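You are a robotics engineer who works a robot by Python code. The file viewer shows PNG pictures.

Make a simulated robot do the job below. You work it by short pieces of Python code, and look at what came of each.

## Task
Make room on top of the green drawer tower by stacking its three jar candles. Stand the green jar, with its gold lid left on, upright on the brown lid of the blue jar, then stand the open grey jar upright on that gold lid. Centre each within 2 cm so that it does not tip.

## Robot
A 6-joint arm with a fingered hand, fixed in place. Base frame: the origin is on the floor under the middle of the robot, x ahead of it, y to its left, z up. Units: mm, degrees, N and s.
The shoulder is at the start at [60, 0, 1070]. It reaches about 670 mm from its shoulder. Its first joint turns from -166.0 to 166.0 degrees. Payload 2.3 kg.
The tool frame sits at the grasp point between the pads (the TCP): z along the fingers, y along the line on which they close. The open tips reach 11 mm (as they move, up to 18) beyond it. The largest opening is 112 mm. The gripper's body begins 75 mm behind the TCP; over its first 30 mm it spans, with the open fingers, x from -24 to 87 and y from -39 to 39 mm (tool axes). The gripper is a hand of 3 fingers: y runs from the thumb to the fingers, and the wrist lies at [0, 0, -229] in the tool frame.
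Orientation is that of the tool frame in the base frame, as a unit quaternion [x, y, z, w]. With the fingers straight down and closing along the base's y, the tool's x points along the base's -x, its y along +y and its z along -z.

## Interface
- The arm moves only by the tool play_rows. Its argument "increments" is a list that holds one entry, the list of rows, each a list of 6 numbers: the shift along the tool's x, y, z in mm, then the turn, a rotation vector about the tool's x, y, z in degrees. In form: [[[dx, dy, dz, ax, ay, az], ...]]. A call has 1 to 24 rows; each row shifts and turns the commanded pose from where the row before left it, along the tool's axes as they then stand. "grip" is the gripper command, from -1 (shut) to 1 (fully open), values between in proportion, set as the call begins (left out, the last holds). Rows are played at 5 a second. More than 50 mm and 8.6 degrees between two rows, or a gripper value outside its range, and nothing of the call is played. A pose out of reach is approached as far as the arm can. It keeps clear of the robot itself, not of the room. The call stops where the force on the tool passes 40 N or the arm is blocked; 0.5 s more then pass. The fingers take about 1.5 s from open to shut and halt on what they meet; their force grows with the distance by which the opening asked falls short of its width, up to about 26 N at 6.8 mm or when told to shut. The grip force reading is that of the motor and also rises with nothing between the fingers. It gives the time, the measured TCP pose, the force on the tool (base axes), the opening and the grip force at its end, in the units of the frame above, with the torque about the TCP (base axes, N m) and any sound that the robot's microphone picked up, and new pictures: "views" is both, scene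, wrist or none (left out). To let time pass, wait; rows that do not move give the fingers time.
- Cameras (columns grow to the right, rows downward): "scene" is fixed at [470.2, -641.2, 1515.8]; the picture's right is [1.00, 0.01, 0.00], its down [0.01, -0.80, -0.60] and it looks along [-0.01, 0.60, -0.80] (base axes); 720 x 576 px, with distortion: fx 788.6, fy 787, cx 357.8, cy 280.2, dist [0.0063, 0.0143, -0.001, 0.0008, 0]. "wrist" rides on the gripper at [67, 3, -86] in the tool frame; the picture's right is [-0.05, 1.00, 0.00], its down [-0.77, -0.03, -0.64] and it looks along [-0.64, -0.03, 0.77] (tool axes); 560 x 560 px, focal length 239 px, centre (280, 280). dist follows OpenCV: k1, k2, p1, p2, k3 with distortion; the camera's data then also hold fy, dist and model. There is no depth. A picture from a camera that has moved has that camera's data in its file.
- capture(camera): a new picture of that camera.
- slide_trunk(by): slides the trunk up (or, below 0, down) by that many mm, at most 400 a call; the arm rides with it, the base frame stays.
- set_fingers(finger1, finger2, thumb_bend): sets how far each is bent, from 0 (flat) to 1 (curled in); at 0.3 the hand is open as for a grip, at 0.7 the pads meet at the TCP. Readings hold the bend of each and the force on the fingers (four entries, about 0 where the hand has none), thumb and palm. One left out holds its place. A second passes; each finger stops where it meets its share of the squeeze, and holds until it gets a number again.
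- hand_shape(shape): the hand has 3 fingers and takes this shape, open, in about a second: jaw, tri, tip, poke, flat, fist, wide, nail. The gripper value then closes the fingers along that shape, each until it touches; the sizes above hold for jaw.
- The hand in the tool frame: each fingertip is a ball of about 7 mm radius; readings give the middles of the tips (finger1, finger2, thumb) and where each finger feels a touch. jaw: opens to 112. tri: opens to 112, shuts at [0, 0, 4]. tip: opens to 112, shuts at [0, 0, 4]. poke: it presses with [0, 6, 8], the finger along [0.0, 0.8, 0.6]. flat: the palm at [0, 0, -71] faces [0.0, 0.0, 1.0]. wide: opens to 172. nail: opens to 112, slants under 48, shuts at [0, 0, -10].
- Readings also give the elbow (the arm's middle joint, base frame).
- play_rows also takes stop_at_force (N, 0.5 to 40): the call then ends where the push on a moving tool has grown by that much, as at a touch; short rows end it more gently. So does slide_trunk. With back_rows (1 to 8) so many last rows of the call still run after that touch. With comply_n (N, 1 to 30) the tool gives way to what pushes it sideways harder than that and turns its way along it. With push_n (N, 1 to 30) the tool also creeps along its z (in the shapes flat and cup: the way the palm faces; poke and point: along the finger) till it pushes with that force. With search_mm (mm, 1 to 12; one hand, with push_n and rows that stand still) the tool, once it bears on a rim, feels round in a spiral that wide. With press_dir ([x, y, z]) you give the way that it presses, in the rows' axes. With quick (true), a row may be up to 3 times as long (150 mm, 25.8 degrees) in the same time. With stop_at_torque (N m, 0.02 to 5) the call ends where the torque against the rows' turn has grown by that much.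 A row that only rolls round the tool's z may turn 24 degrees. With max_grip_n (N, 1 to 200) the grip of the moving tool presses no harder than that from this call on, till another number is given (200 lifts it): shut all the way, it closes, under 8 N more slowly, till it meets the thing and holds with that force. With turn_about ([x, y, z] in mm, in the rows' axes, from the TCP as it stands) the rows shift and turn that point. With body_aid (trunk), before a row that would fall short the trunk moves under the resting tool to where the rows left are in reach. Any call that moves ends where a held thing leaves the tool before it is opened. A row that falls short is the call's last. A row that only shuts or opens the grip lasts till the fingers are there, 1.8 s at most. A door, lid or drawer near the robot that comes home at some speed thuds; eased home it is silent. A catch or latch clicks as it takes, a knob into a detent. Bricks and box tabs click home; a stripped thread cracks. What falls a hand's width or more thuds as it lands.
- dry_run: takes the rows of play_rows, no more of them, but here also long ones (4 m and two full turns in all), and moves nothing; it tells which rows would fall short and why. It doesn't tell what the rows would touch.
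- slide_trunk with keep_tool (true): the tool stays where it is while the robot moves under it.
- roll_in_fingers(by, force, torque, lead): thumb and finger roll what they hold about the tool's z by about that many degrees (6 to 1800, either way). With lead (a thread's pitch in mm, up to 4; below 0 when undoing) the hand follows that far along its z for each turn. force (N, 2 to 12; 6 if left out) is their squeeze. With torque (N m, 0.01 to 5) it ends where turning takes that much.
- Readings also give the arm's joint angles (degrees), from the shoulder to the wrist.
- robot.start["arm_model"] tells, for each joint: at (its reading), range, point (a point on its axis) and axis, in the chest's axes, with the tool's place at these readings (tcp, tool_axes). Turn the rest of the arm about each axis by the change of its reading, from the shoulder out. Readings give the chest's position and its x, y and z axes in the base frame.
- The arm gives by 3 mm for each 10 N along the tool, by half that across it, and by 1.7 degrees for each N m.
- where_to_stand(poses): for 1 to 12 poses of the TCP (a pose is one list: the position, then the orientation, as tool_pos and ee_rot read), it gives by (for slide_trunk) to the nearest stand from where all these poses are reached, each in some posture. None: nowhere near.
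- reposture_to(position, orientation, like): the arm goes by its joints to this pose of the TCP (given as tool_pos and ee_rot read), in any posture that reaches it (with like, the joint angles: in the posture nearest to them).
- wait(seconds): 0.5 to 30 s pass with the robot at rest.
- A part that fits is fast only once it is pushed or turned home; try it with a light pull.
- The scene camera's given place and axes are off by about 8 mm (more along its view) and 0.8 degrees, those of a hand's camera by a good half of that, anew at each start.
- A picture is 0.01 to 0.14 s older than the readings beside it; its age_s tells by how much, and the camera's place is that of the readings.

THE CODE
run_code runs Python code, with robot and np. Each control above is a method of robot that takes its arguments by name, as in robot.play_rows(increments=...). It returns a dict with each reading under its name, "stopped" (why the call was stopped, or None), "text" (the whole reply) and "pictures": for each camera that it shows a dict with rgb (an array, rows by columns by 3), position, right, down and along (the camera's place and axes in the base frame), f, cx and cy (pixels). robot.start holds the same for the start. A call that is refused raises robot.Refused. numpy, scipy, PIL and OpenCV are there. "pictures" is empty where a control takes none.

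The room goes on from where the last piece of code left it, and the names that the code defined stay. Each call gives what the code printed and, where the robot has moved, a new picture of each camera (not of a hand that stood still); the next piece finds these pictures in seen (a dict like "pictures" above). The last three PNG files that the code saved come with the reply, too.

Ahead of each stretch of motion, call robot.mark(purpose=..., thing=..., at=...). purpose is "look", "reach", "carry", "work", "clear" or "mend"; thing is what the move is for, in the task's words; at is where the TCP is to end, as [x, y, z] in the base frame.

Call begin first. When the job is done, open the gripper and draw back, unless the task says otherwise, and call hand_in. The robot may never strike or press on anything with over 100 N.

Request:
begin()

```text
The code runs in /workdir/runs/start0.
clock: 0.0
tool_pos: [263.7, -106.2, 1055.3]
ee_rot: [0.0, 1.0, 0.0, -0.001]
wrist_force: [-0.4, 0.2, 0.0]
moment: [0.0, -0.03, 0.02]
width: 112.0
finger_force: 0.1
shape: jaw
bend: [0.3, 0.3, 0.3]
finger forces: [0.0, 0.1, 0.1, 0.1, 0.0, 0.0]
fingertips: [[10.1, 61.7, 5.2], [-10.0, 61.8, 5.4], [0.5, -62.9, 4.1]]
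joint angles: [27.4, -2.8, 0.0, 105.2, -27.7, 92.7, -145.1]
elbow: [78.8, -7.8, 1298.5]
trunk travel left (down, up): [-425.0, 165.0]
chest position: [-1.8, 1.2, 1070.9]
chest axes: [[1.0, -0.0004, 0.0008], [0.0004, 1.0, -0.0009], [-0.0008, 0.0009, 1.0]]
at 0 s; pictures: scene, wrist
```

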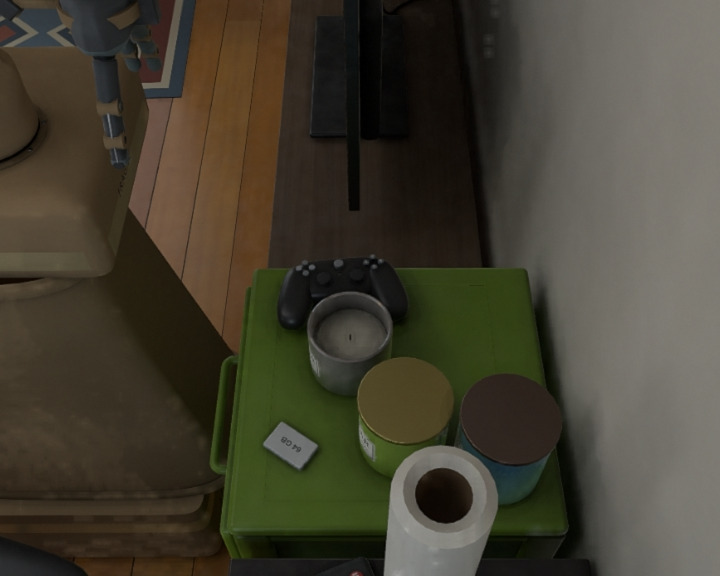

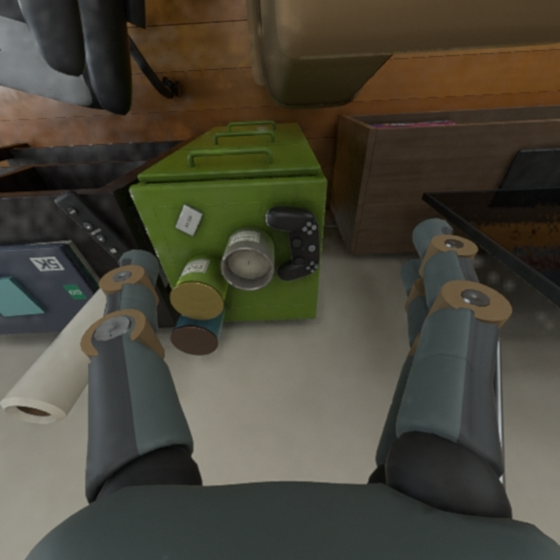

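```python
import numpy as np, cv2, json
from PIL import Image
s=robot.start
for k,v in s.items():
    if k not in('pictures','text'): print(k,v)
for c,p in s['pictures'].items():
    print(c,{k:v for k,v in p.items() if k!='rgb'})
P0=s['pictures']
def crop(p,box,sc,name,gain=1.0,grid=None):
    im=p['rgb'] if isinstance(p,dict) else p
    x0,y0,x1,y1=box
    a=cv2.resize(im[y0:y1,x0:x1],None,fx=sc,fy=sc,interpolation=cv2.INTER_CUBIC).astype(float)
    a=(255*(a/255)**(1/gain)).clip(0,255).astype(np.uint8)
    if grid:
        for x in range((x0//grid+1)*grid,x1,grid):
            X=int((x-x0+.5)*sc); cv2.line(a,(X,0),(X,10),(255,255,0),1); cv2.putText(a,str(x),(X-12,22),0,0.4,(255,255,0),1)
        for y in range((y0//grid+1)*grid,y1,grid):
            Y=int((y-y0+.5)*sc); cv2.line(a,(0,Y),(10,Y),(255,255,0),1); cv2.putText(a,str(y),(12,Y+4),0,0.4,(255,255,0),1)
    Image.fromarray(a).save(name)
    return a
crop(P0['scene'],(200,236,600,576),3,'a.png',1.5,20)
crop(P0['wrist'],(120,150,340,370),5,'b.png',1.5,20)
```

```text
stopped None
clock 0.0
tool_pos [263.7, -106.2, 1055.3]
ee_rot [0.0, 1.0, 0.0, -0.001]
wrist_force [-0.4, 0.2, 0.0]
moment [0.0, -0.03, 0.02]
width 112.0
finger_force 0.1
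shape jaw
bend [0.3, 0.3, 0.3]
finger forces [0.0, 0.1, 0.1, 0.1, 0.0, 0.0]
fingertips [[10.1, 61.7, 5.2], [-10.0, 61.8, 5.4], [0.5, -62.9, 4.1]]
joint angles [27.4, -2.8, 0.0, 105.2, -27.7, 92.7, -145.1]
elbow [78.8, -7.8, 1298.5]
trunk travel left (down, up) [-425.0, 165.0]
chest position [-1.8, 1.2, 1070.9]
chest axes [[1.0, -0.0004, 0.0008], [0.0004, 1.0, -0.0009], [-0.0008, 0.0009, 1.0]]
arm_model {'at': [27.44, -2.84, 0.0, 105.21, -27.68, 92.74, -145.1], 'range': [[-164.0, 164.0], [-84.0, 118.0], [0.0, 0.0], [2.0, 147.0], [-164.0, 164.0], [-164.0, 164.0], [-172.0, 172.0]], 'point': [[60.7, -0.8, -141.2], [60.9, -1.0, 0.1], [57.9, 0.5, 68.6], [77.6, -9.7, 230.0], [141.9, -43.1, 244.8], [266.3, -107.8, 213.9], [266.3, -107.7, 143.9]], 'axis': [[-0.0008, 0.0009, -1.0], [0.4608, 0.8875, 0.0004], [0.0, 0.0, 0.0], [0.4608, 0.8875, 0.0004], [0.8667, -0.4499, -0.2153], [0.7101, 0.4956, -0.5002], [-0.0007, 0.0009, -1.0]], 'slides': [False, False, False, False, False, False, False], 'tcp': [266.2, -107.5, -14.9], 'tool_axes': [[-1.0, 0.0005, 0.0007], [0.0005, 1.0, 0.0009], [-0.0007, 0.0009, -1.0]]}
scene {'position': array([ 470.2, -641.2, 1515.8]), 'right': array([0.9999, 0.0118, 0.    ]), 'down': array([ 0.0094, -0.7985, -0.602 ]), 'along': array([-0.0071,  0.6019, -0.7985]), 'f': 788.6, 'cx': 357.8, 'cy': 280.2, 'fy': 787.0, 'dist': array([ 0.0063,  0.0143, -0.001 ,  0.0008,  0.    ]), 'model': 'radial', 'age_s': 0.04}
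wrist {'position': array([ 198. , -103.9, 1141.7]), 'right': array([ 0.0474,  0.9989, -0.0011]), 'down': array([ 0.7697, -0.0358,  0.6375]), 'along': array([ 0.6367, -0.031 , -0.7704]), 'f': 238.8, 'cx': 280.0, 'cy': 280.0, 'age_s': 0.026}
at 0 s; pictures: a.png, b.png
```

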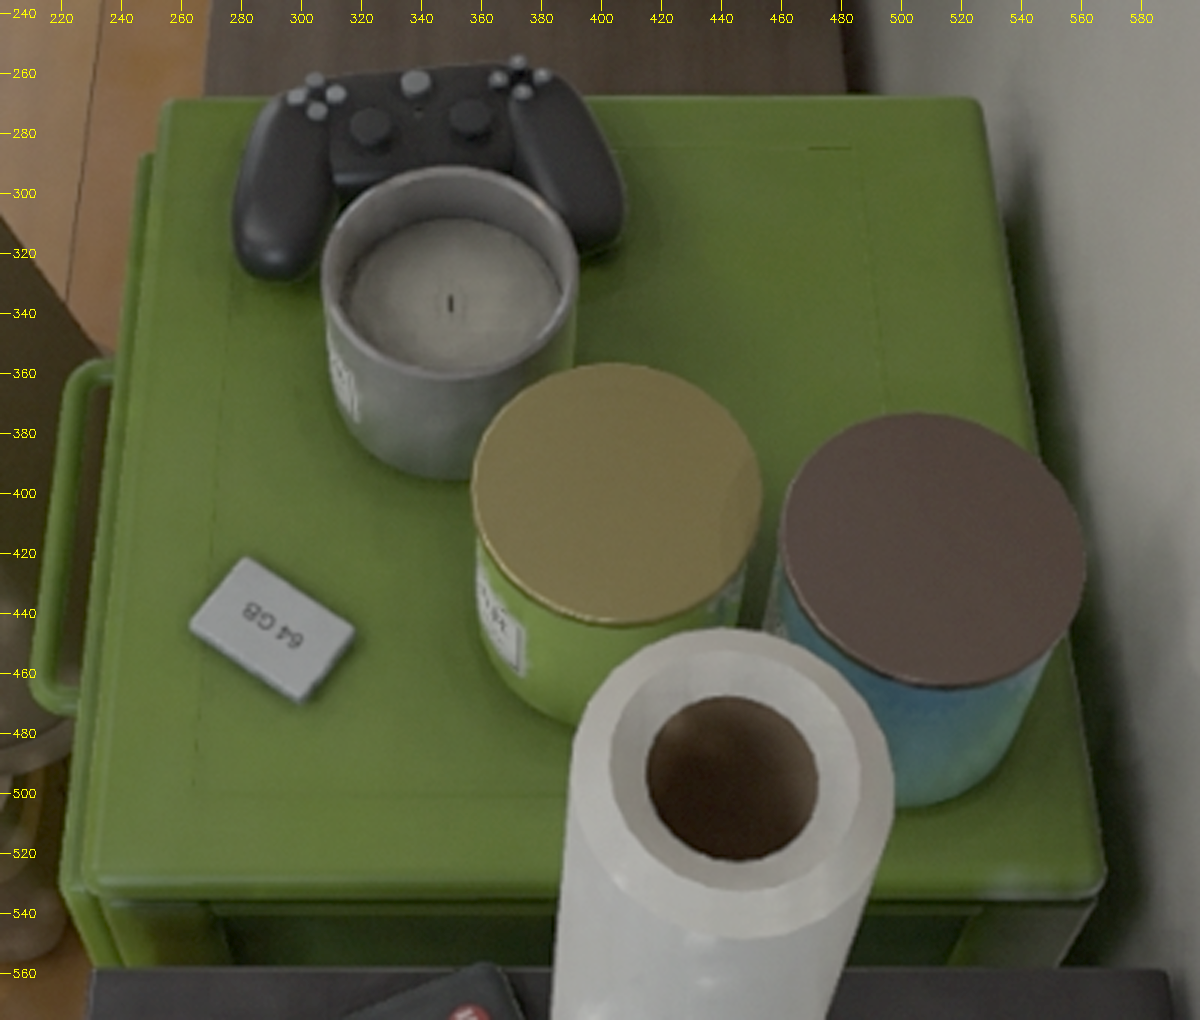

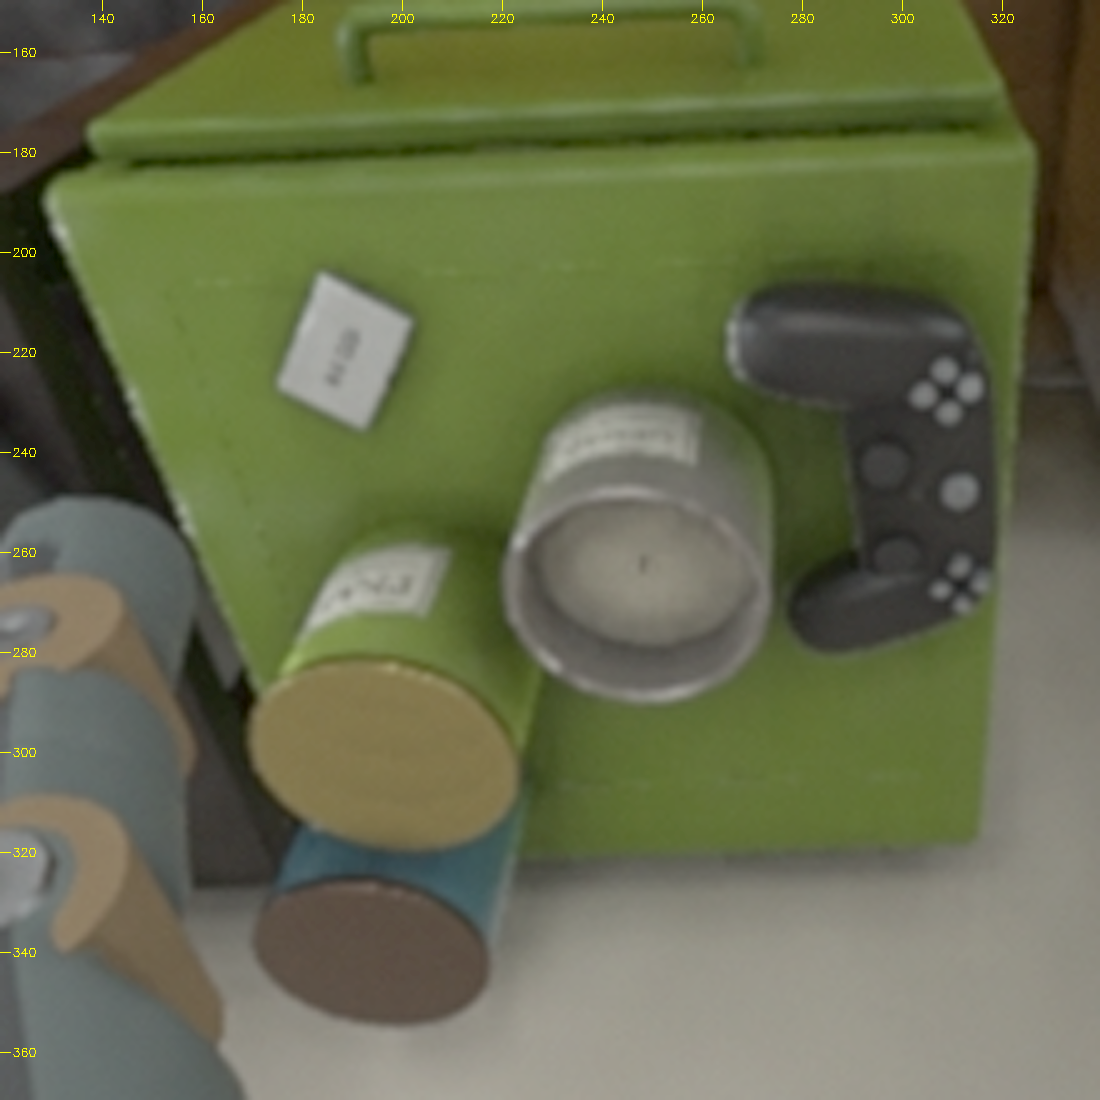

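```python
from scipy.optimize import least_squares
from scipy.spatial.transform import Rotation as Rot
def camR(p): return np.array([p['right'],p['down'],p['along']],float)
def proj(p,X):
    X=np.atleast_2d(X).astype(float)
    c=(X-p['position'])@camR(p).T
    x=c[:,0]/c[:,2]; y=c[:,1]/c[:,2]
    if p.get('dist') is not None:
        k1,k2,p1,p2,k3=p['dist']; r2=x*x+y*y; g=1+k1*r2+k2*r2**2+k3*r2**3
        x,y=x*g+2*p1*x*y+p2*(r2+2*x*x), y*g+p1*(r2+2*y*y)+2*p2*x*y
    return np.c_[p['f']*x+p['cx'],p.get('fy',p['f'])*y+p['cy']]
def ray(p,uv):
    K=np.array([[p['f'],0,p['cx']],[0,p.get('fy',p['f']),p['cy']],[0,0,1]])
    d=p.get('dist'); d=np.zeros(5) if d is None else np.array(d)
    n=cv2.undistortPoints(np.array(uv,float).reshape(-1,1,2),K,d).reshape(-1,2)
    r=np.c_[n,np.ones(len(n))]@camR(p)
    return r/np.linalg.norm(r,axis=1)[:,None]
def onz(p,uv,z):
    r=ray(p,uv); t=(z-p['position'][2])/r[:,2]
    return p['position']+r*t[:,None]
def tri(obs):
    A=np.zeros((3,3));b=np.zeros(3)
    for p,uv in obs:
        r=ray(p,uv)[0]; M=np.eye(3)-np.outer(r,r); A+=M; b+=M@p['position']
    X=np.linalg.solve(A,b)
    return X,[np.round(proj(p,X)[0]-uv,1) for p,uv in obs]
S=lambda X,Y:np.array([200+X/3-.5,236+Y/3-.5])
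W=lambda X,Y:np.array([120+X/5-.5,150+Y/5-.5])
sc,w0=P0['scene'],P0['wrist']
corr={'card1':(S(245,558),W(413,320)),'card2':(S(355,630),W(364,430)),'card3':(S(302,700),W(277,384)),'card4':(S(190,626),W(322,272)),
'wick':(S(451,303),W(645,563)),'btn':(S(416,82),W(959,492)),'bl':(S(316,95),W(947,391)),'br':(S(520,77),W(961,585)),
'c1':(S(168,100),W(1030,148)),'c2':(S(978,98),W(978,838)),'c3':(S(90,885),W(55,188)),
'gold':(S(617,490),W(385,757)),'brown':(S(933,546),W(372,952)),'grey':(S(451,271),W(638,595))}
for k,(a,b) in corr.items():
    X,e=tri([(sc,a),(w0,b)]); print(k,X.round(1),e)
print('roll',tri([(sc,np.array([444,495])),(w0,np.array([33,411]))]))
print('thumb tip', proj(sc,[263.7-0.5,-106.2-62.9,1055.3-4.1]), proj(sc,[263.7-10.1,-106.2+61.7,1055.3-5.2]), proj(sc,[263.7+10,-106.2+61.8,1055.3-5.4]))
crop(sc,(40,0,200,180),5,'a.png',1.6,20)
crop(w0,(0,100,280,460),3,'b.png',1.5,20)
```

```text
card1 [ 377.5 -250.4  734.8] [array([-4.1,  2.6]), array([2. , 2.4])]
card2 [ 419.1 -279.6  737.4] [array([-3.9,  2.8]), array([1.8, 2.1])]
card3 [ 400.4 -306.4  736.5] [array([-5.3,  3.3]), array([2.5, 2.8])]
card4 [ 359.  -277.6  734.8] [array([-4.9,  2.8]), array([2.4, 2.9])]
wick [ 452.7 -171.5  784.2] [array([-2.9,  2.9]), array([1.6, 1.9])]
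btn [437.1 -55.4 768. ] [array([-2.1,  2.6]), array([1.4, 1.7])]
bl [397.  -61.  766.3] [array([-2.2,  2.4]), array([1.5, 1.8])]
br [479.  -53.2 768.8] [array([-1.9,  2.7]), array([1.4, 1.5])]
c1 [330.1 -31.2 724.1] [array([-2.4,  2.1]), array([1.4, 2. ])]
c2 [671.6 -32.7 729.9] [array([-1.8,  3.4]), array([1.3, 1.4])]
c3 [ 330.7 -366.4  721.6] [array([-5.9,  2.6]), array([3. , 3.2])]
gold [ 508.3 -271.4  825.6] [array([-4.1,  4. ]), array([2. , 2.3])]
brown [ 606.1 -299.2  841. ] [array([-4.2,  4.9]), array([1.9, 2.2])]
grey [ 452.5 -171.5  804.6] [array([-3.3,  3.3]), array([1.9, 2.2])]
roll (array([ 520.86743293, -442.96888292, 1010.92815081]), [array([-6.1,  5.5]), array([3.4, 2.6])])
thumb tip [[115.79868698 161.08620566]] [[132.01247295  66.90227329]] [[153.71538216  67.20817142]]
at 0 s; pictures: a.png, b.png
```

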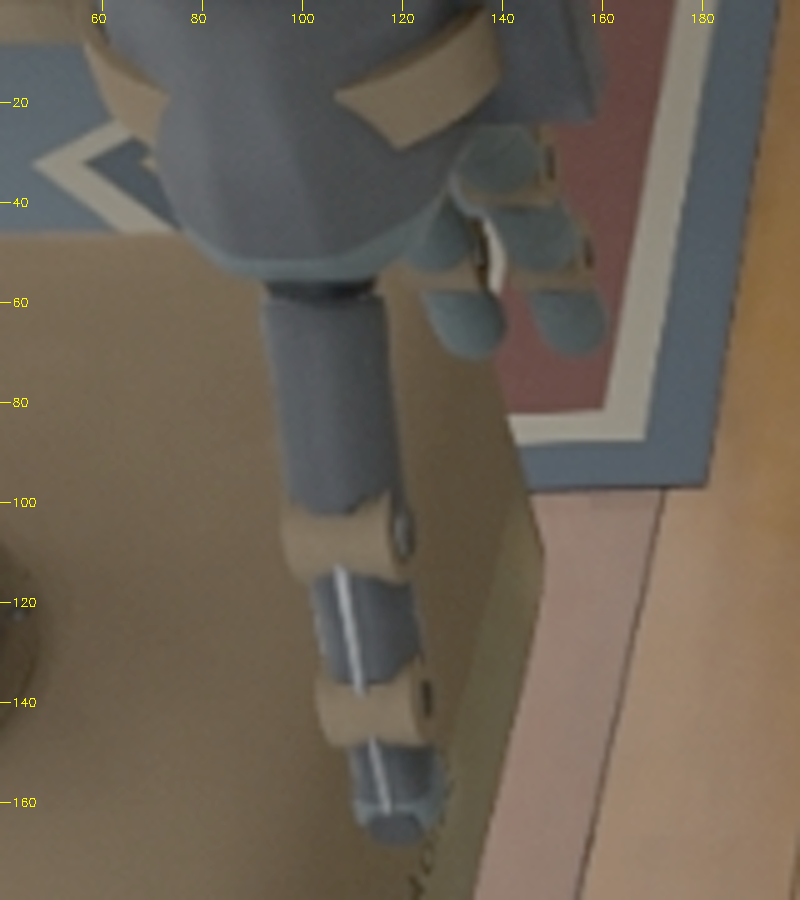

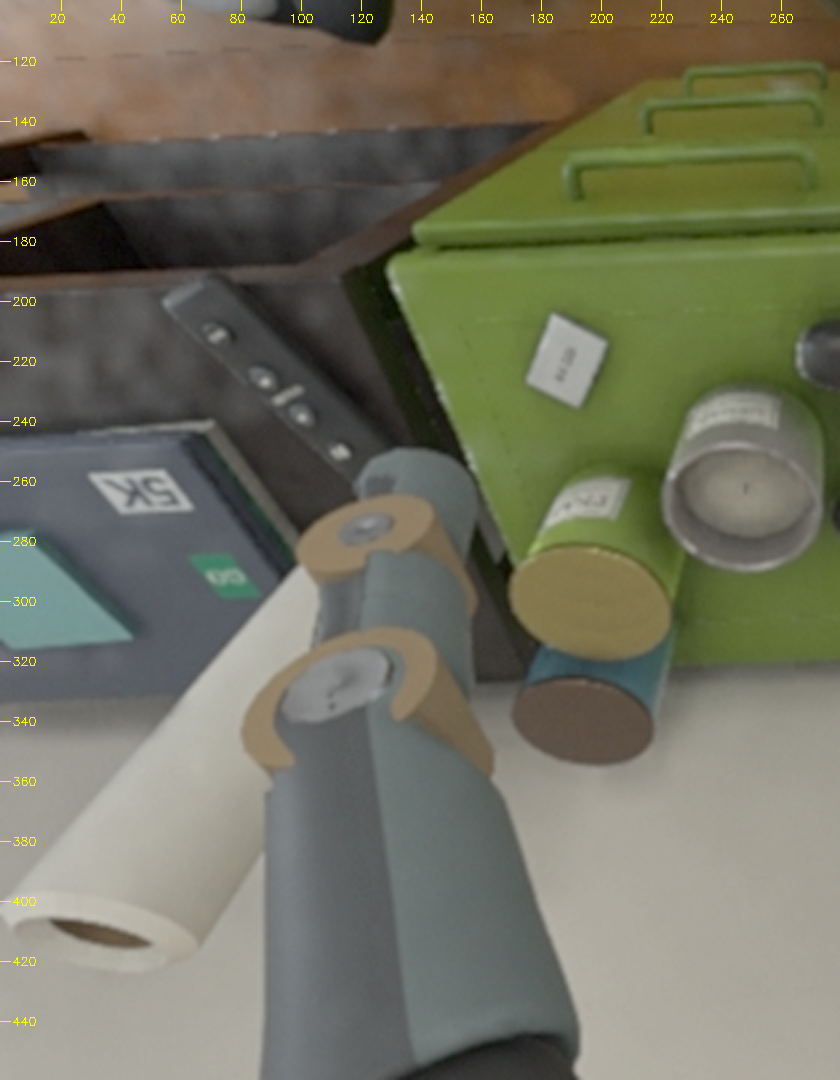

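```python
def avgcap(cam,n=4):
    ims=[];
    for i in range(n):
        r=robot.capture(camera=cam); p=r['pictures'][cam]; ims.append(p['rgb'].astype(float))
    p=dict(p); p['rgb']=np.mean(ims,0).round().astype(np.uint8); p['rgbf']=np.mean(ims,0)
    return p,r
sc0,r=avgcap('scene'); print({k:v for k,v in r.items() if k!='pictures'})
w0,r=avgcap('wrist'); print({k:v for k,v in w0.items() if 'rgb' not in k})
crop(sc0,(345,345,575,515),5,'a.png',1.6,10)
crop(sc0,(265,245,425,405),7,'b.png',1.6,10)
crop(w0,(160,220,290,365),8,'c.png',1.5,10)
```

```text
{'stopped': None, 'text': 'taken', 'taken': ''}
{'position': array([ 198. , -103.9, 1141.7]), 'right': array([ 0.0474,  0.9989, -0.0011]), 'down': array([ 0.7697, -0.0358,  0.6375]), 'along': array([ 0.6367, -0.031 , -0.7704]), 'f': 238.8, 'cx': 280.0, 'cy': 280.0, 'age_s': 0.026}
at 0 s; pictures: a.png, b.png, c.png
```

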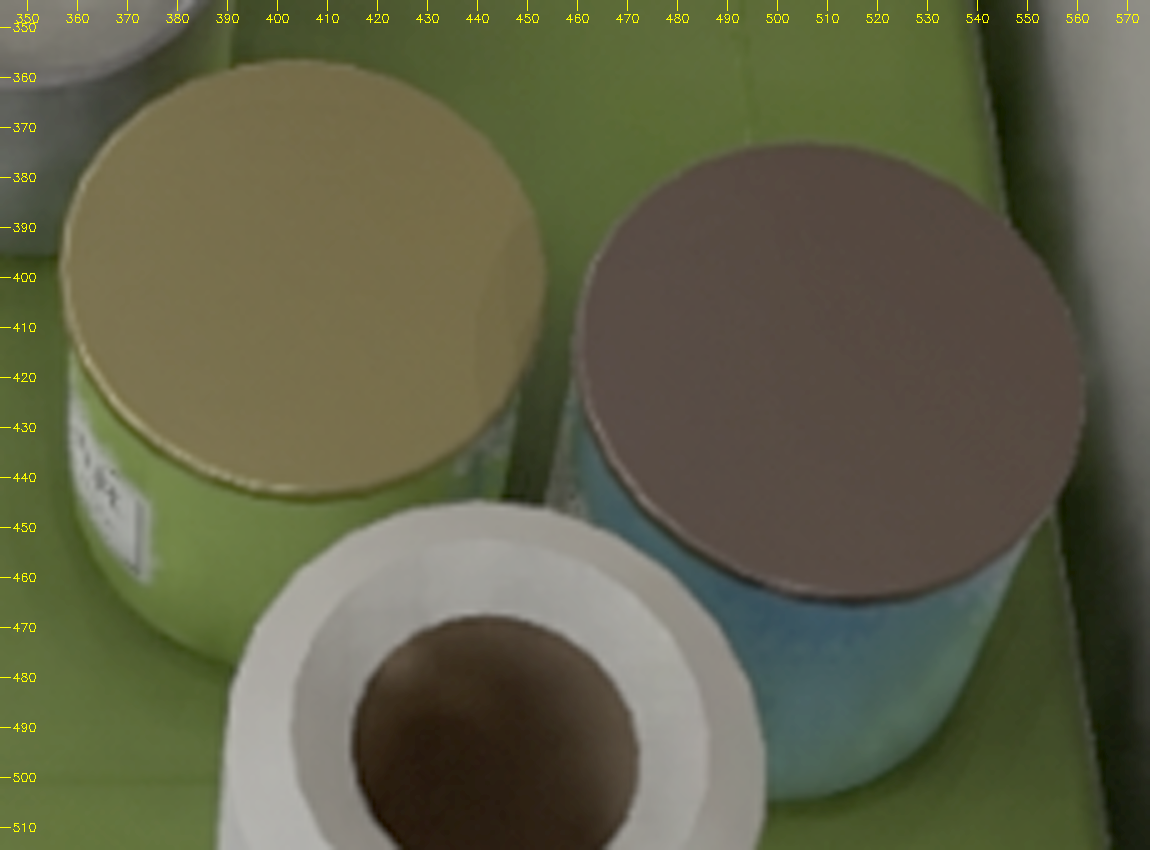

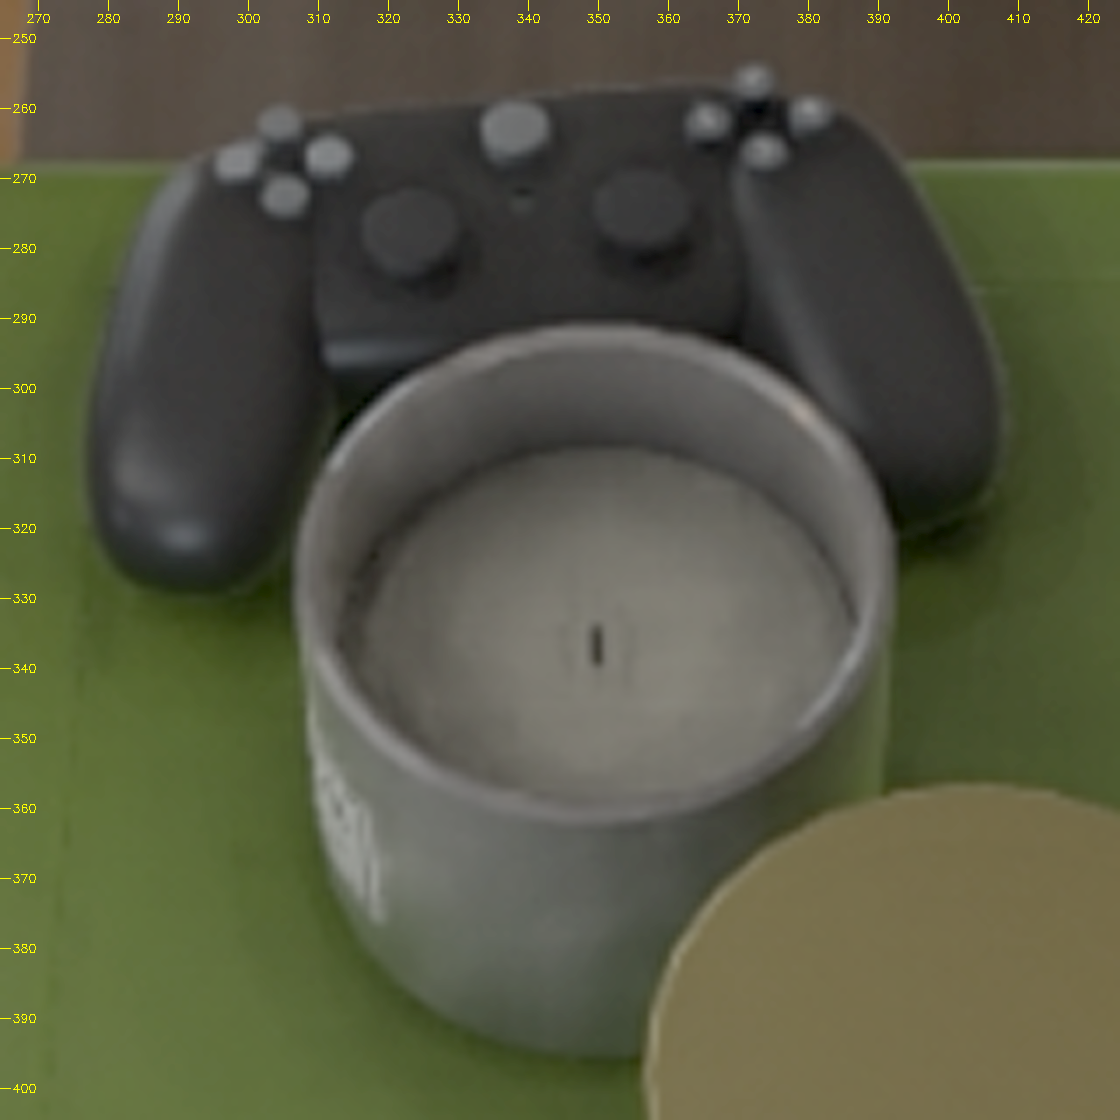

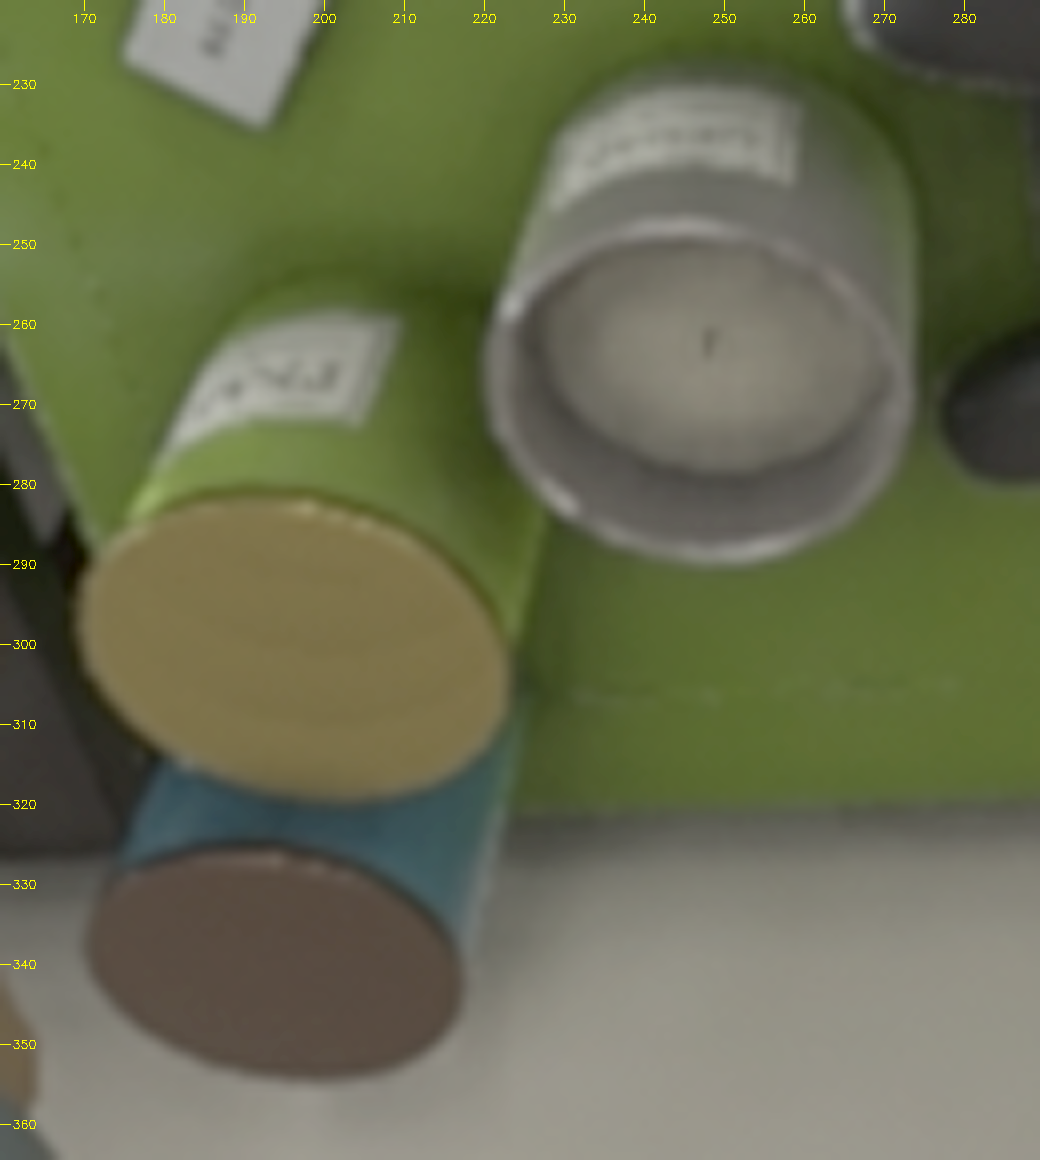

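```python
def C(x0,y0,s_,pts): return np.array(pts,float)/s_+np.array([x0,y0])-.5
def T_of(r): return np.array(r['tool_pos'],float),Rot.from_quat(r['ee_rot']).as_matrix()
views={'sc':dict(p=sc0,kind='scene'),'w0':dict(p=w0,kind='wrist',T=T_of(robot.start))}
circ=[('sc','gold',C(345,345,5,[(300,58),(200,78),(110,147),(62,265),(85,365),(160,447),(300,492),(420,470),(510,390),(546,280),(515,175),(420,85)])),
('sc','brown',C(345,345,5,[(810,141),(700,162),(620,228),(578,335),(600,435),(680,535),(850,595),(970,568),(1050,500),(1084,385),(1045,275),(940,176)])),
('sc','grey',C(265,245,7,[(600,324),(480,345),(370,415),(295,570),(330,700),(430,785),(600,824),(750,785),(850,700),(897,570),(850,445),(740,355)])),
('w0','gold',C(160,220,8,[(260,497),(150,525),(78,620),(110,700),(200,770),(335,802),(450,770),(511,680),(470,585),(380,522)])),
('w0','brown',C(160,220,8,[(250,853),(140,875),(86,945),(130,1020),(220,1066),(320,1080),(420,1050),(464,985),(420,915),(340,870)])),
('w0','grey',C(160,220,8,[(680,215),(570,248),(503,305),(485,370),(520,470),(610,540),(720,566),(840,525),(913,410),(880,320),(790,243)]))]
pts={k:[('sc',a),('w0',b)] for k,(a,b) in corr.items() if k in('card1','card2','card3','card4','wick','btn','bl','br')}
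# known points (fingertips)
tp,tR=T_of(robot.start)
known=[('sc',tp+tR@np.array(robot.start['fingertips'][0]),np.array([132.3,63.3]),1.2),('sc',tp+tR@np.array(robot.start['fingertips'][1]),np.array([152.8,63.3]),1.2),('sc',tp+tR@np.array(robot.start['fingertips'][2]),np.array([118,159]),1.5)]
def corrcam(v,x):
    p=dict(v['p']); 
    if v['kind']=='scene': d=x[0:3]; Rw=Rot.from_rotvec(np.radians(x[3:6])).as_matrix()
    else:
        R=v['T'][1]; d=R@x[6:9]; Rw=Rot.from_rotvec(R@np.radians(x[9:12])).as_matrix()
    p['position']=p['position']+d
    for k in('right','down','along'): p[k]=Rw@p[k]
    return p
cinit={'gold':[508,-271,826,47],'brown':[606,-299,841,47],'grey':[452,-171,805,46]}
th=np.linspace(0,2*np.pi,361)
def circ3(c): return np.c_[c[0]+c[3]*np.cos(th),c[1]+c[3]*np.sin(th),np.full(len(th),c[2])]
def cres(p,c,uv):
    X=onz(p,uv,c[2]); d=X[:,:2]-c[:2]; n=np.linalg.norm(d,axis=1); Y=X.copy(); Y[:,:2]=c[:2]+d/n[:,None]*c[3]
    t=np.c_[-d[:,1],d[:,0],0*n]/n[:,None]; a=proj(p,Y); tt=proj(p,Y+t)-a; tt/=np.linalg.norm(tt,axis=1)[:,None]
    e=uv-a; return e[:,0]*tt[:,1]-e[:,1]*tt[:,0]
def BA(verbose=True):
    cn=list(cinit); pn=list(pts)
    x0=np.r_[np.zeros(12),np.ravel([cinit[k] for k in cn]),np.ravel([tri([(views[v]['p'],uv) for v,uv in pts[k]])[0] for k in pn])]
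    def f(x):
        cams={k:corrcam(v,x) for k,v in views.items()}
        cs={k:x[12+4*i:16+4*i] for i,k in enumerate(cn)}; o=12+4*len(cn)
        ps={k:x[o+3*i:o+3*i+3] for i,k in enumerate(pn)}
        r=[x[0:3]/6,x[3:6]/.55,x[6:9]/3,x[9:12]/.35]
        for v,k,uv in circ: r.append(cres(cams[v],cs[k],uv)/.7)
        for k in pn:
            for v,uv in pts[k]: r.append((proj(cams[v],ps[k])[0]-uv)/.6)
        for v,X,uv,sg in known: r.append((proj(cams[v],X)[0]-uv)/sg)
        zc=np.array([ps[k][2] for k in pn if k.startswith('card')]); r.append((zc-zc.mean())/.5)
        r.append([(ps['bl'][2]-ps['br'][2])/1.5])
        return np.concatenate(r)
    s_=least_squares(f,x0,loss='soft_l1'); x=s_.x
    sd=np.sqrt(np.diag(np.linalg.inv(s_.jac.T@s_.jac)))
    cs={k:x[12+4*i:16+4*i] for i,k in enumerate(cn)}; o=12+4*len(cn)
    if verbose:
        print('cost',s_.cost,len(s_.fun),'cam',x[:12].round(2))
        for i,k in enumerate(cn): print(k,cs[k].round(1),sd[12+4*i:16+4*i].round(1))
        for i,k in enumerate(pn): print(k,x[o+3*i:o+3*i+3].round(1))
    return x[:12],cs
xc,cs=BA()
scC=corrcam(views['sc'],xc); wC=corrcam(views['w0'],xc)
for k in('c1','c2','c3'): print(k,tri([(scC,corr[k][0]),(wC,corr[k][1])]))
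print('roll',tri([(scC,np.array([444,495])),(wC,np.array([33,411]))]))
print('tv',tri([(scC,np.array([354,210])),(wC,np.array([424,195]))]))
base={'brown':C(345,345,5,[(800,800),(880,780),(930,740)]),'gold':C(345,345,5,[(235,668),(170,640),(110,585)]),'grey':C(265,245,7,[(600,1057),(480,1030),(400,985)])}
for z in(722,726,730,734):
    print(z,{k:np.linalg.norm(onz(scC,v,z)[:,:2]-cs[k][:2],axis=1).round(1) for k,v in base.items()})
# arm model
am=robot.start['arm_model']; q0=np.array(am['at']); AP=np.array(am['point']); AA=np.array(am['axis'])
chest=np.array(robot.start['chest position']); 
def FK(q,dz=0,all_=False):
    R=np.eye(3); t=np.zeros(3); js=[]
    for i in range(7):
        js.append(R@AP[i]+t+chest+[0,0,dz])
        if i==2: continue
        Ri=Rot.from_rotvec(AA[i]/np.linalg.norm(AA[i])*np.radians(q[i]-q0[i])).as_matrix()
        t=R@(AP[i]-Ri@AP[i])+t; R=R@Ri
    p=R@np.array(am['tcp'])+t+chest+[0,0,dz]; Rt=R@np.array(am['tool_axes']).T
    return (p,Rt,js) if all_ else (p,Rt)
print(FK(q0))
```

```text
cost 12.961694472930654 122 cam [-1.28 -1.37 -0.03 -0.43  0.74 -0.7  -3.68 -0.75  5.71 -0.28  0.23 -0.2 ]
gold [ 507.  -271.3  818.9   48.1] [3.1 3.4 5.9 0.6]
brown [ 605.5 -299.3  833.1   47.5] [3.8 3.7 6.1 0.6]
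grey [ 450.8 -172.7  800.4   46.4] [2.7 3.6 5.9 0.5]
card1 [ 374.8 -251.1  728.8]
card2 [ 416.2 -280.   728.9]
card3 [ 397.8 -306.7  728.9]
card4 [ 356.3 -278.1  728.8]
wick [ 450.8 -172.   777.1]
btn [435.6 -56.2 761.5]
bl [395.3 -61.9 760.9]
br [477.7 -53.8 761.1]
c1 (array([328.34651775, -32.15106659, 719.20851491]), [array([-0.1,  0.1]), array([0.1, 0.1])])
c2 (array([671.95408959, -33.13705299, 718.38848072]), [array([ 0.2, -0.4]), array([-0.2, -0.2])])
c3 (array([ 327.35940176, -367.0211146 ,  714.86199534]), [array([ 0.3, -0.1]), array([-0.2, -0.2])])
roll (array([ 519.89008748, -442.73242248, 1001.57779827]), [array([-0.8,  0.7]), array([0.4, 0.4])])
tv (array([450.72377775, 277.14292334, 486.60408481]), [array([ 0.8, -1.4]), array([-0.8, -0.7])])
722 {'brown': array([44.7, 45.7, 45.8]), 'gold': array([45.1, 45.3, 45.9]), 'grey': array([43.4, 43.2, 44.7])}
726 {'brown': array([46.2, 46.7, 46.3]), 'gold': array([46.7, 46.7, 46.9]), 'grey': array([45.5, 45.1, 46. ])}
730 {'brown': array([47.6, 47.7, 46.9]), 'gold': array([48.3, 48.2, 47.9]), 'grey': array([47.7, 47. , 47.4])}
734 {'brown': array([49.1, 48.8, 47.5]), 'gold': array([49.9, 49.6, 48.9]), 'grey': array([49.8, 48.9, 48.9])}
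(array([ 264.4, -106.3, 1056. ]), array([[-1.e+00,  5.e-04, -7.e-04],
       [ 5.e-04,  1.e+00,  9.e-04],
       [ 7.e-04,  9.e-04, -1.e+00]]))
at 0 s; pictures: none, as the robot has not moved
```

```python
def ori(az,pit):
    a,p=np.radians([az,pit]); z=np.array([np.cos(a)*np.cos(p),np.sin(a)*np.cos(p),-np.sin(p)])
    x=np.array([np.cos(a)*np.sin(p),np.sin(a)*np.sin(p),np.cos(p)]); return np.c_[x,np.cross(z,x),z]
IDX=[0,1,3,4,5,6]
def IK(p,R,qi,dz=0):
    def f(v):
        q=np.zeros(7); q[IDX]=v; a,B=FK(q,dz)
        return np.r_[a-p,200*Rot.from_matrix(R.T@B).as_rotvec()]
    s_=least_squares(f,np.array(qi,float)[IDX],method='lm'); q=np.zeros(7); q[IDX]=s_.x
    return q,np.linalg.norm(s_.fun)
G=np.array([507,-271.3]);B=np.array([605.5,-299.3]);Y=np.array([450.8,-172.7])
np.set_printoptions(suppress=True,linewidth=160,precision=1)
qi=[30,40,0,90,10,-40,10]
for dz in(0,60):
  for pit in(20,25,30):
    for az in(-29,-15):
        print('dz',dz,'pit',pit,'az',az)
        for nm,p in(('g grasp',[*G,788]),('g lift',[*G,915]),('g over',[*B,915]),('g set',[*B,900]),('y grasp',[*Y,776]),('y over',[*B,1000])):
            q,e=IK(np.array(p),ori(az,pit),qi,dz); print('   ',nm,q,round(e,1))
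```

```text
dz 0 pit 20 az -29
    g grasp [ 32.8  84.1   0.   82.4  13.8 -66.3 109.1] 0.0
    g lift [ 32.8  54.6   0.  103.9  10.4 -56.8 106.9] 0.0
    g over [ 28.6  73.4   0.   56.9   7.1 -23.6  95. ] 0.0
    g set [ 28.6  76.6   0.   54.6   7.3 -24.5  95.3] 0.0
    y grasp [ 18.7  83.5   0.  108.8  40.  -98.7 122.4] 0.0
    y over [ 28.6  59.2   0.   61.9   5.3 -13.   91.4] 0.0
dz 0 pit 20 az -15
    g grasp [ 41.9  85.6   0.   76.7 -14.2 -63.9 117. ] 0.0
    g lift [ 41.9  56.4   0.   98.8 -19.5 -56.7 119.8] 0.0
    g over [ 35.7  76.7   0.   49.6 -46.4 -28.3 140.8] 0.0
    g set [ 35.7  80.    0.   46.8 -45.4 -28.7 139.8] 0.0
    y grasp [ 32.5  83.4   0.  107.9  12.9 -97.1 116. ] 0.0
    y over [ 35.7  62.4   0.   55.4 -66.  -23.7 159.5] 0.0
dz 0 pit 25 az -29
    g grasp [ 32.7  80.3   0.   83.9  11.  -57.6 106.7] 0.0
    g lift [ 32.7  51.7   0.  102.6   6.7 -45.8 104.4] 0.0
    g over [ 28.6  72.4   0.   53.4   5.2 -12.6  91.4] 0.0
    g set [ 28.6  75.4   0.   51.5   5.3 -13.8  91.8] 0.0
    y grasp [ 19.   78.8   0.  111.3  35.7 -89.4 118.1] 0.0
    y over [28.6 59.5  0.  56.1 31.3 -0.8 59.3] 0.0
dz 0 pit 25 az -15
    g grasp [ 41.3  81.8   0.   78.5 -18.  -55.9 116.4] 0.0
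    g lift [ 41.3  53.6   0.   97.6 -26.  -47.1 121.5] 0.0
    g over [ 35.4  75.9   0.   45.8 -68.8 -22.1 160.2] 0.0
    g set [ 35.4  79.    0.   43.4 -66.8 -22.4 158.2] 0.0
    y grasp [ 31.9  78.8   0.  110.5   9.9 -88.  112.9] 0.0
    y over [35.4 63.   0.  48.9 71.3 21.9 -0.5] 0.0
dz 0 pit 30 az -29
    g grasp [ 32.6  77.1   0.   84.1   7.9 -48.1 104.3] 0.0
    g lift [ 32.6  49.5   0.  100.2   2.6 -34.6 102.4] 0.0
    g over [28.6 72.8  0.  47.3 58.9 -0.5 31.5] 0.0
    g set [28.6 75.6  0.  45.7 15.2 -1.6 75.8] 0.0
    y grasp [ 19.4  74.3   0.  112.8  31.6 -79.4 113.8] 0.0
    y over [28.6 61.5  0.  47.2 -5.1 13.1 88.7] 0.0
dz 0 pit 30 az -15
    g grasp [ 40.6  78.6   0.   79.  -22.8 -47.3 116.9] 0.0
    g lift [ 40.6  51.4   0.   95.4 -34.9 -37.5 125.8] 0.0
    g over [35.  77.   0.  38.4 65.7 21.1  4.3] 0.0
    g set [  35.    80.     0.    36.1 -101.4  -20.8  192.4] 0.0
    y grasp [ 31.3  74.3   0.  112.1   6.8 -78.2 110.1] 0.0
    y over [35.  65.9  0.  38.2 38.8 28.1 29.3] 0.0
dz 60 pit 20 az -29
    g grasp [ 32.8 100.5   0.   62.7  12.4 -62.4 108.2] 0.0
    g lift [ 32.8  68.    0.   96.3  12.9 -63.8 108.5] 0.0
    g over [ 28.6  87.7   0.   43.6   7.3 -24.7  95.4] 0.0
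    g set [ 28.6  92.4   0.   37.6   7.  -23.2  94.9] 0.0
    y grasp [ 18.7  98.5   0.   91.4  38.7 -95.5 120.6] 0.0
    y over [ 28.6  68.7   0.   59.7   6.6 -21.3  94.3] 0.0
dz 60 pit 20 az -15
    g grasp [ 41.9 102.8   0.   55.3 -17.2 -59.6 118.5] 0.0
    g lift [ 41.9  69.5   0.   91.1 -15.3 -62.2 117.6] 0.0
    g over [ 35.7  92.9   0.   31.8 -49.5 -27.3 143.6] 0.0
    g set [ 35.7 102.6   0.   15.6 -65.  -23.8 158.5] 0.4
    y grasp [ 32.5  98.4   0.   90.5  11.5 -94.1 115.4] 0.0
    y over [ 35.7  71.8   0.   52.9 -49.7 -27.2 143.8] 0.0
dz 60 pit 25 az -29
    g grasp [ 32.7  96.    0.   66.3  10.2 -55.4 106.2] 0.0
    g lift [ 32.7  64.6   0.   96.3   9.6 -53.7 105.8] 0.0
    g over [ 28.6  86.    0.   41.6   5.4 -14.6  92.2] 0.0
    g set [ 28.6  90.6   0.   36.    5.2 -13.4  91.7] 0.0
    y grasp [ 19.   93.7   0.   95.3  35.2 -88.  117.4] 0.0
    y over [ 28.6  68.    0.   55.6   5.  -10.   90.2] 0.0
dz 60 pit 25 az -15
    g grasp [ 41.3  98.1   0.   59.6 -20.1 -53.3 117.6] 0.0
    g lift [ 41.3  66.2   0.   91.3 -20.3 -53.1 117.7] 0.0
    g over [ 35.4  91.8   0.   28.9 -71.8 -21.8 163.2] 0.0
    g set [ 35.3 100.1   0.   15.6 -86.8 -21.1 178.7] 1.2
    y grasp [ 31.9  93.7   0.   94.5   9.3 -86.7 112.7] 0.0
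    y over [ 35.4  71.3   0.   48.4 -74.6 -21.6 166. ] 0.0
dz 60 pit 30 az -29
    g grasp [ 32.6  92.3   0.   68.2   7.6 -47.2 104.1] 0.0
    g lift [ 32.6  61.9   0.   95.1   6.1 -43.1 103.5] 0.0
    g over [28.6 86.1  0.  36.  10.  -2.5 81.4] 0.0
    g set [28.6 91.1  0.  29.5 27.6 -0.9 63. ] 0.0
    y grasp [ 19.4  89.3   0.   98.1  31.6 -79.6 113.9] 0.0
    y over [28.6 68.7  0.  48.9 -9.5  2.7 98.3] 0.0
dz 60 pit 30 az -15
    g grasp [ 40.6  94.3   0.   62.  -24.1 -46.  117.8] 0.0
    g lift [ 40.6  63.5   0.   90.3 -26.6 -43.7 119.5] 0.0
    g over [  34.9   95.7    0.    15.6 -114.   -22.9  206.8] 0.9
    g set [  34.8   97.7    0.    15.6 -109.1  -21.3  200.9] 4.2
    y grasp [ 31.3  89.3   0.   97.3   6.9 -78.5 110.2] 0.0
    y over [35.  72.7  0.  40.5 59.4 22.  10.4] 0.0
at 0 s; pictures: none, as the robot has not moved
```

```python
crop(w0,(60,200,260,520),3,'a.png',1.5,20)
crop(w0,(350,200,550,520),3,'b.png',1.5,20)
crop(sc0,(40,0,200,180),5,'c.png',1.6,10)
```

```text
at 0 s; pictures: a.png, b.png, c.png
```

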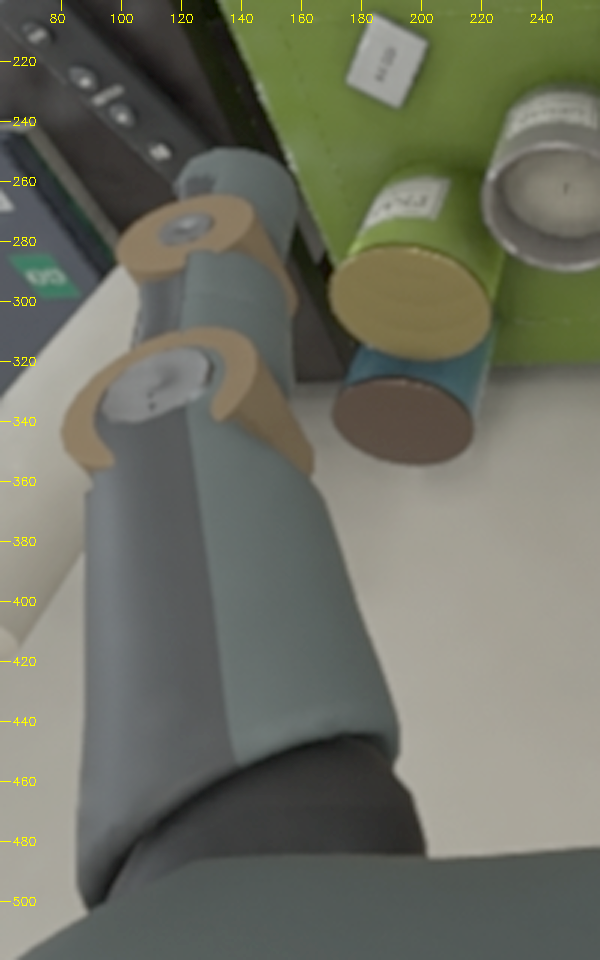

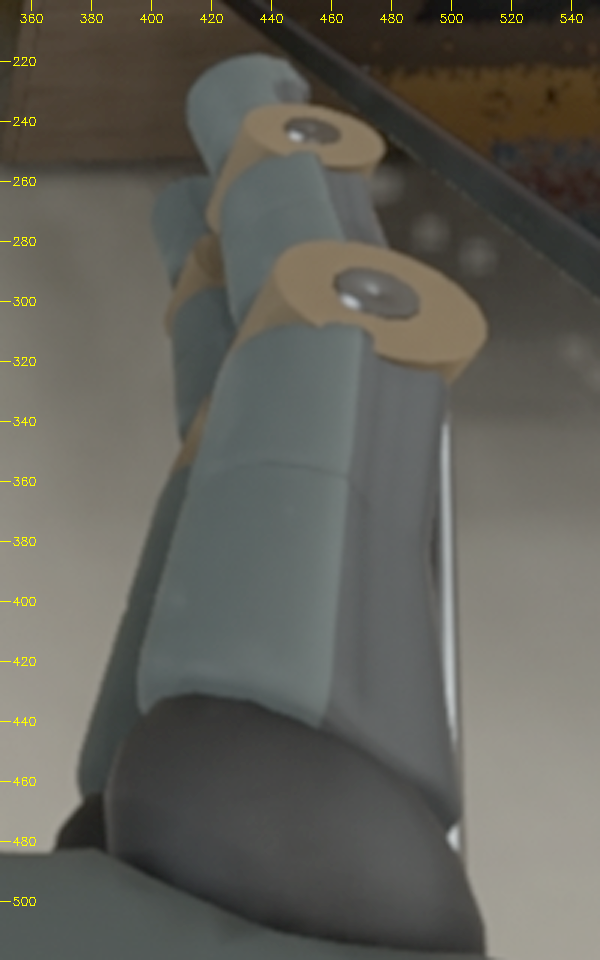

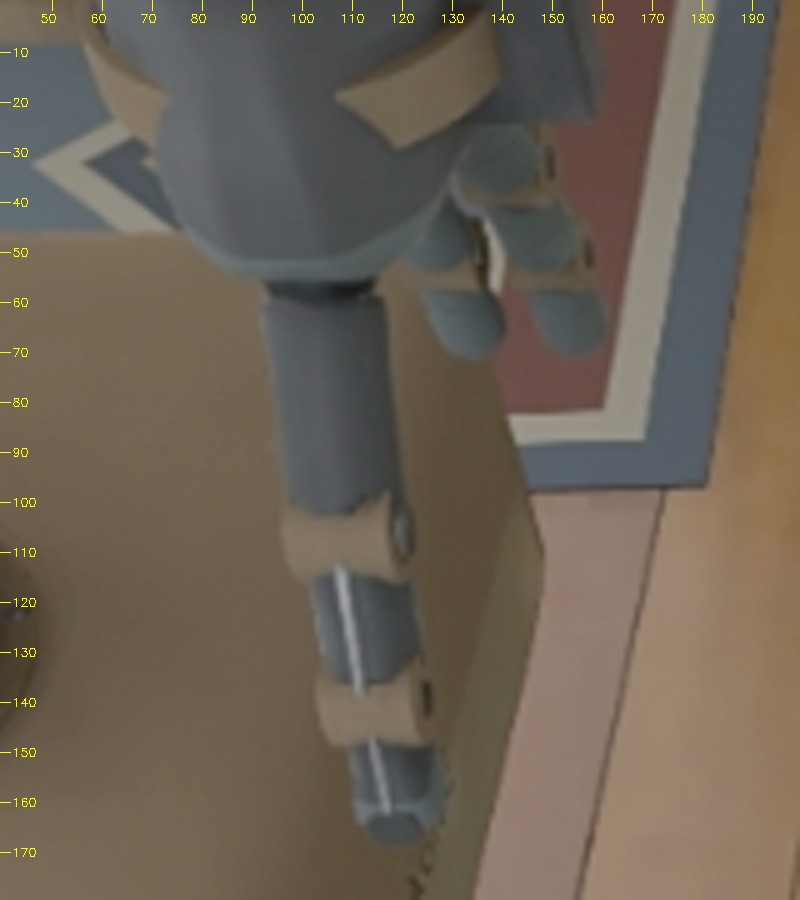

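```python
def intool(p,T,uv,xp):
    o=T[1].T@(p['position']-T[0]); d=T[1].T@ray(p,uv)[0]; return o+d*(xp-o[0])/d[0]
T0=views['w0']['T']
for nm,cam in(('given',w0),('corr',wC)):
    print(nm,T0[1].T@(cam['position']-T0[0]))
    for k,uv,xp in(('th mid',(112,327),10),('th dist',(121.5,275.5),9),('f1 mid',(475,297),19),('f1 dist',(453.5,243),18),('th base',(138,455),9),('f1 base',(456,442),19),('th ring',(80,343),9),('th ring2',(146,322),9),('f ring',(441,290),18.5),('f ring',(511,310),18.5),('th tip',(138,267),.5),('f tip',(432,238),10),('f2 tip',(416,273),-10)):
        print('  ',k,intool(cam,T0,uv,xp))
for k,uv,xp in(('th mid',(120,106),-10),('th dist',(125,139),-9),('f2 mid',(150,32),-19),('f2 dist',(157,51),-18)):
    print(k,intool(scC,T0,uv,xp), tri([(scC,np.array(uv)),(wC,np.array(uv))])[0]*0)
for X in([-9,-51,-38],[-8,-62,-11],[0,-39,-71],[24,0,-71],[-24,0,-71],[-17,-28,-71],[17,-28,-71],[0,-39,-90]):
    print(X,proj(scC,T0[0]+T0[1]@np.array(X)))
```

```text
given [ 65.9   2.3 -86.3]
   th mid [ 10.  -52.4 -38.8]
   th dist [  9.  -64.3 -11.3]
   f1 mid [ 19.   52.4 -39.9]
   f1 dist [ 18.   62.9 -11.1]
   th base [  9.  -29.3 -71.7]
   f1 base [ 19.   29.  -73.1]
   th ring [  9.  -60.  -43.7]
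   th ring2 [  9.  -43.2 -36.3]
   f ring [ 18.5  45.5 -36.2]
   f ring [ 18.5  58.8 -44.4]
   th tip [  0.5 -69.4   6.2]
   f tip [10.  66.3  6.2]
   f2 tip [-10.   65.9   6.8]
corr [ 62.2   1.6 -80.6]
   th mid [ 10.  -49.2 -35.7]
   th dist [  9.  -60.3  -9.9]
   f1 mid [ 19.   48.4 -37.5]
   f1 dist [ 18.   58.6 -10.6]
   th base [  9.  -27.7 -66.6]
   f1 base [ 19.   26.5 -68.3]
   th ring [  9.  -56.2 -40.3]
   th ring2 [  9.  -40.6 -33.4]
   f ring [ 18.5  42.1 -34. ]
   f ring [ 18.5  54.4 -41.7]
   th tip [  0.5 -65.6   7.4]
   f tip [10.  62.6  6.6]
   f2 tip [-10.   63.3   8.7]
th mid [-10.  -48.9 -39.9] [ 0. -0.  0.]
th dist [ -9.  -58.4 -13.2] [ 0. -0.  0.]
f2 mid [-19.   47.1 -39.8] [ 0. -0.  0.]
f2 dist [-18.   56.  -13.2] [ 0. -0.  0.]
[-9, -51, -38] [[118.9 109.6]]
[-8, -62, -11] [[123.7 144.1]]
[0, -39, -71] [[99.2 66.4]]
[24, 0, -71] [[78.7 35.5]]
[-24, 0, -71] [[138.4  35. ]]
[-17, -28, -71] [[123.6  57.2]]
[17, -28, -71] [[80.2 57.5]]
[0, -39, -90] [[92.2 45.9]]
at 0 s; pictures: none, as the robot has not moved
```

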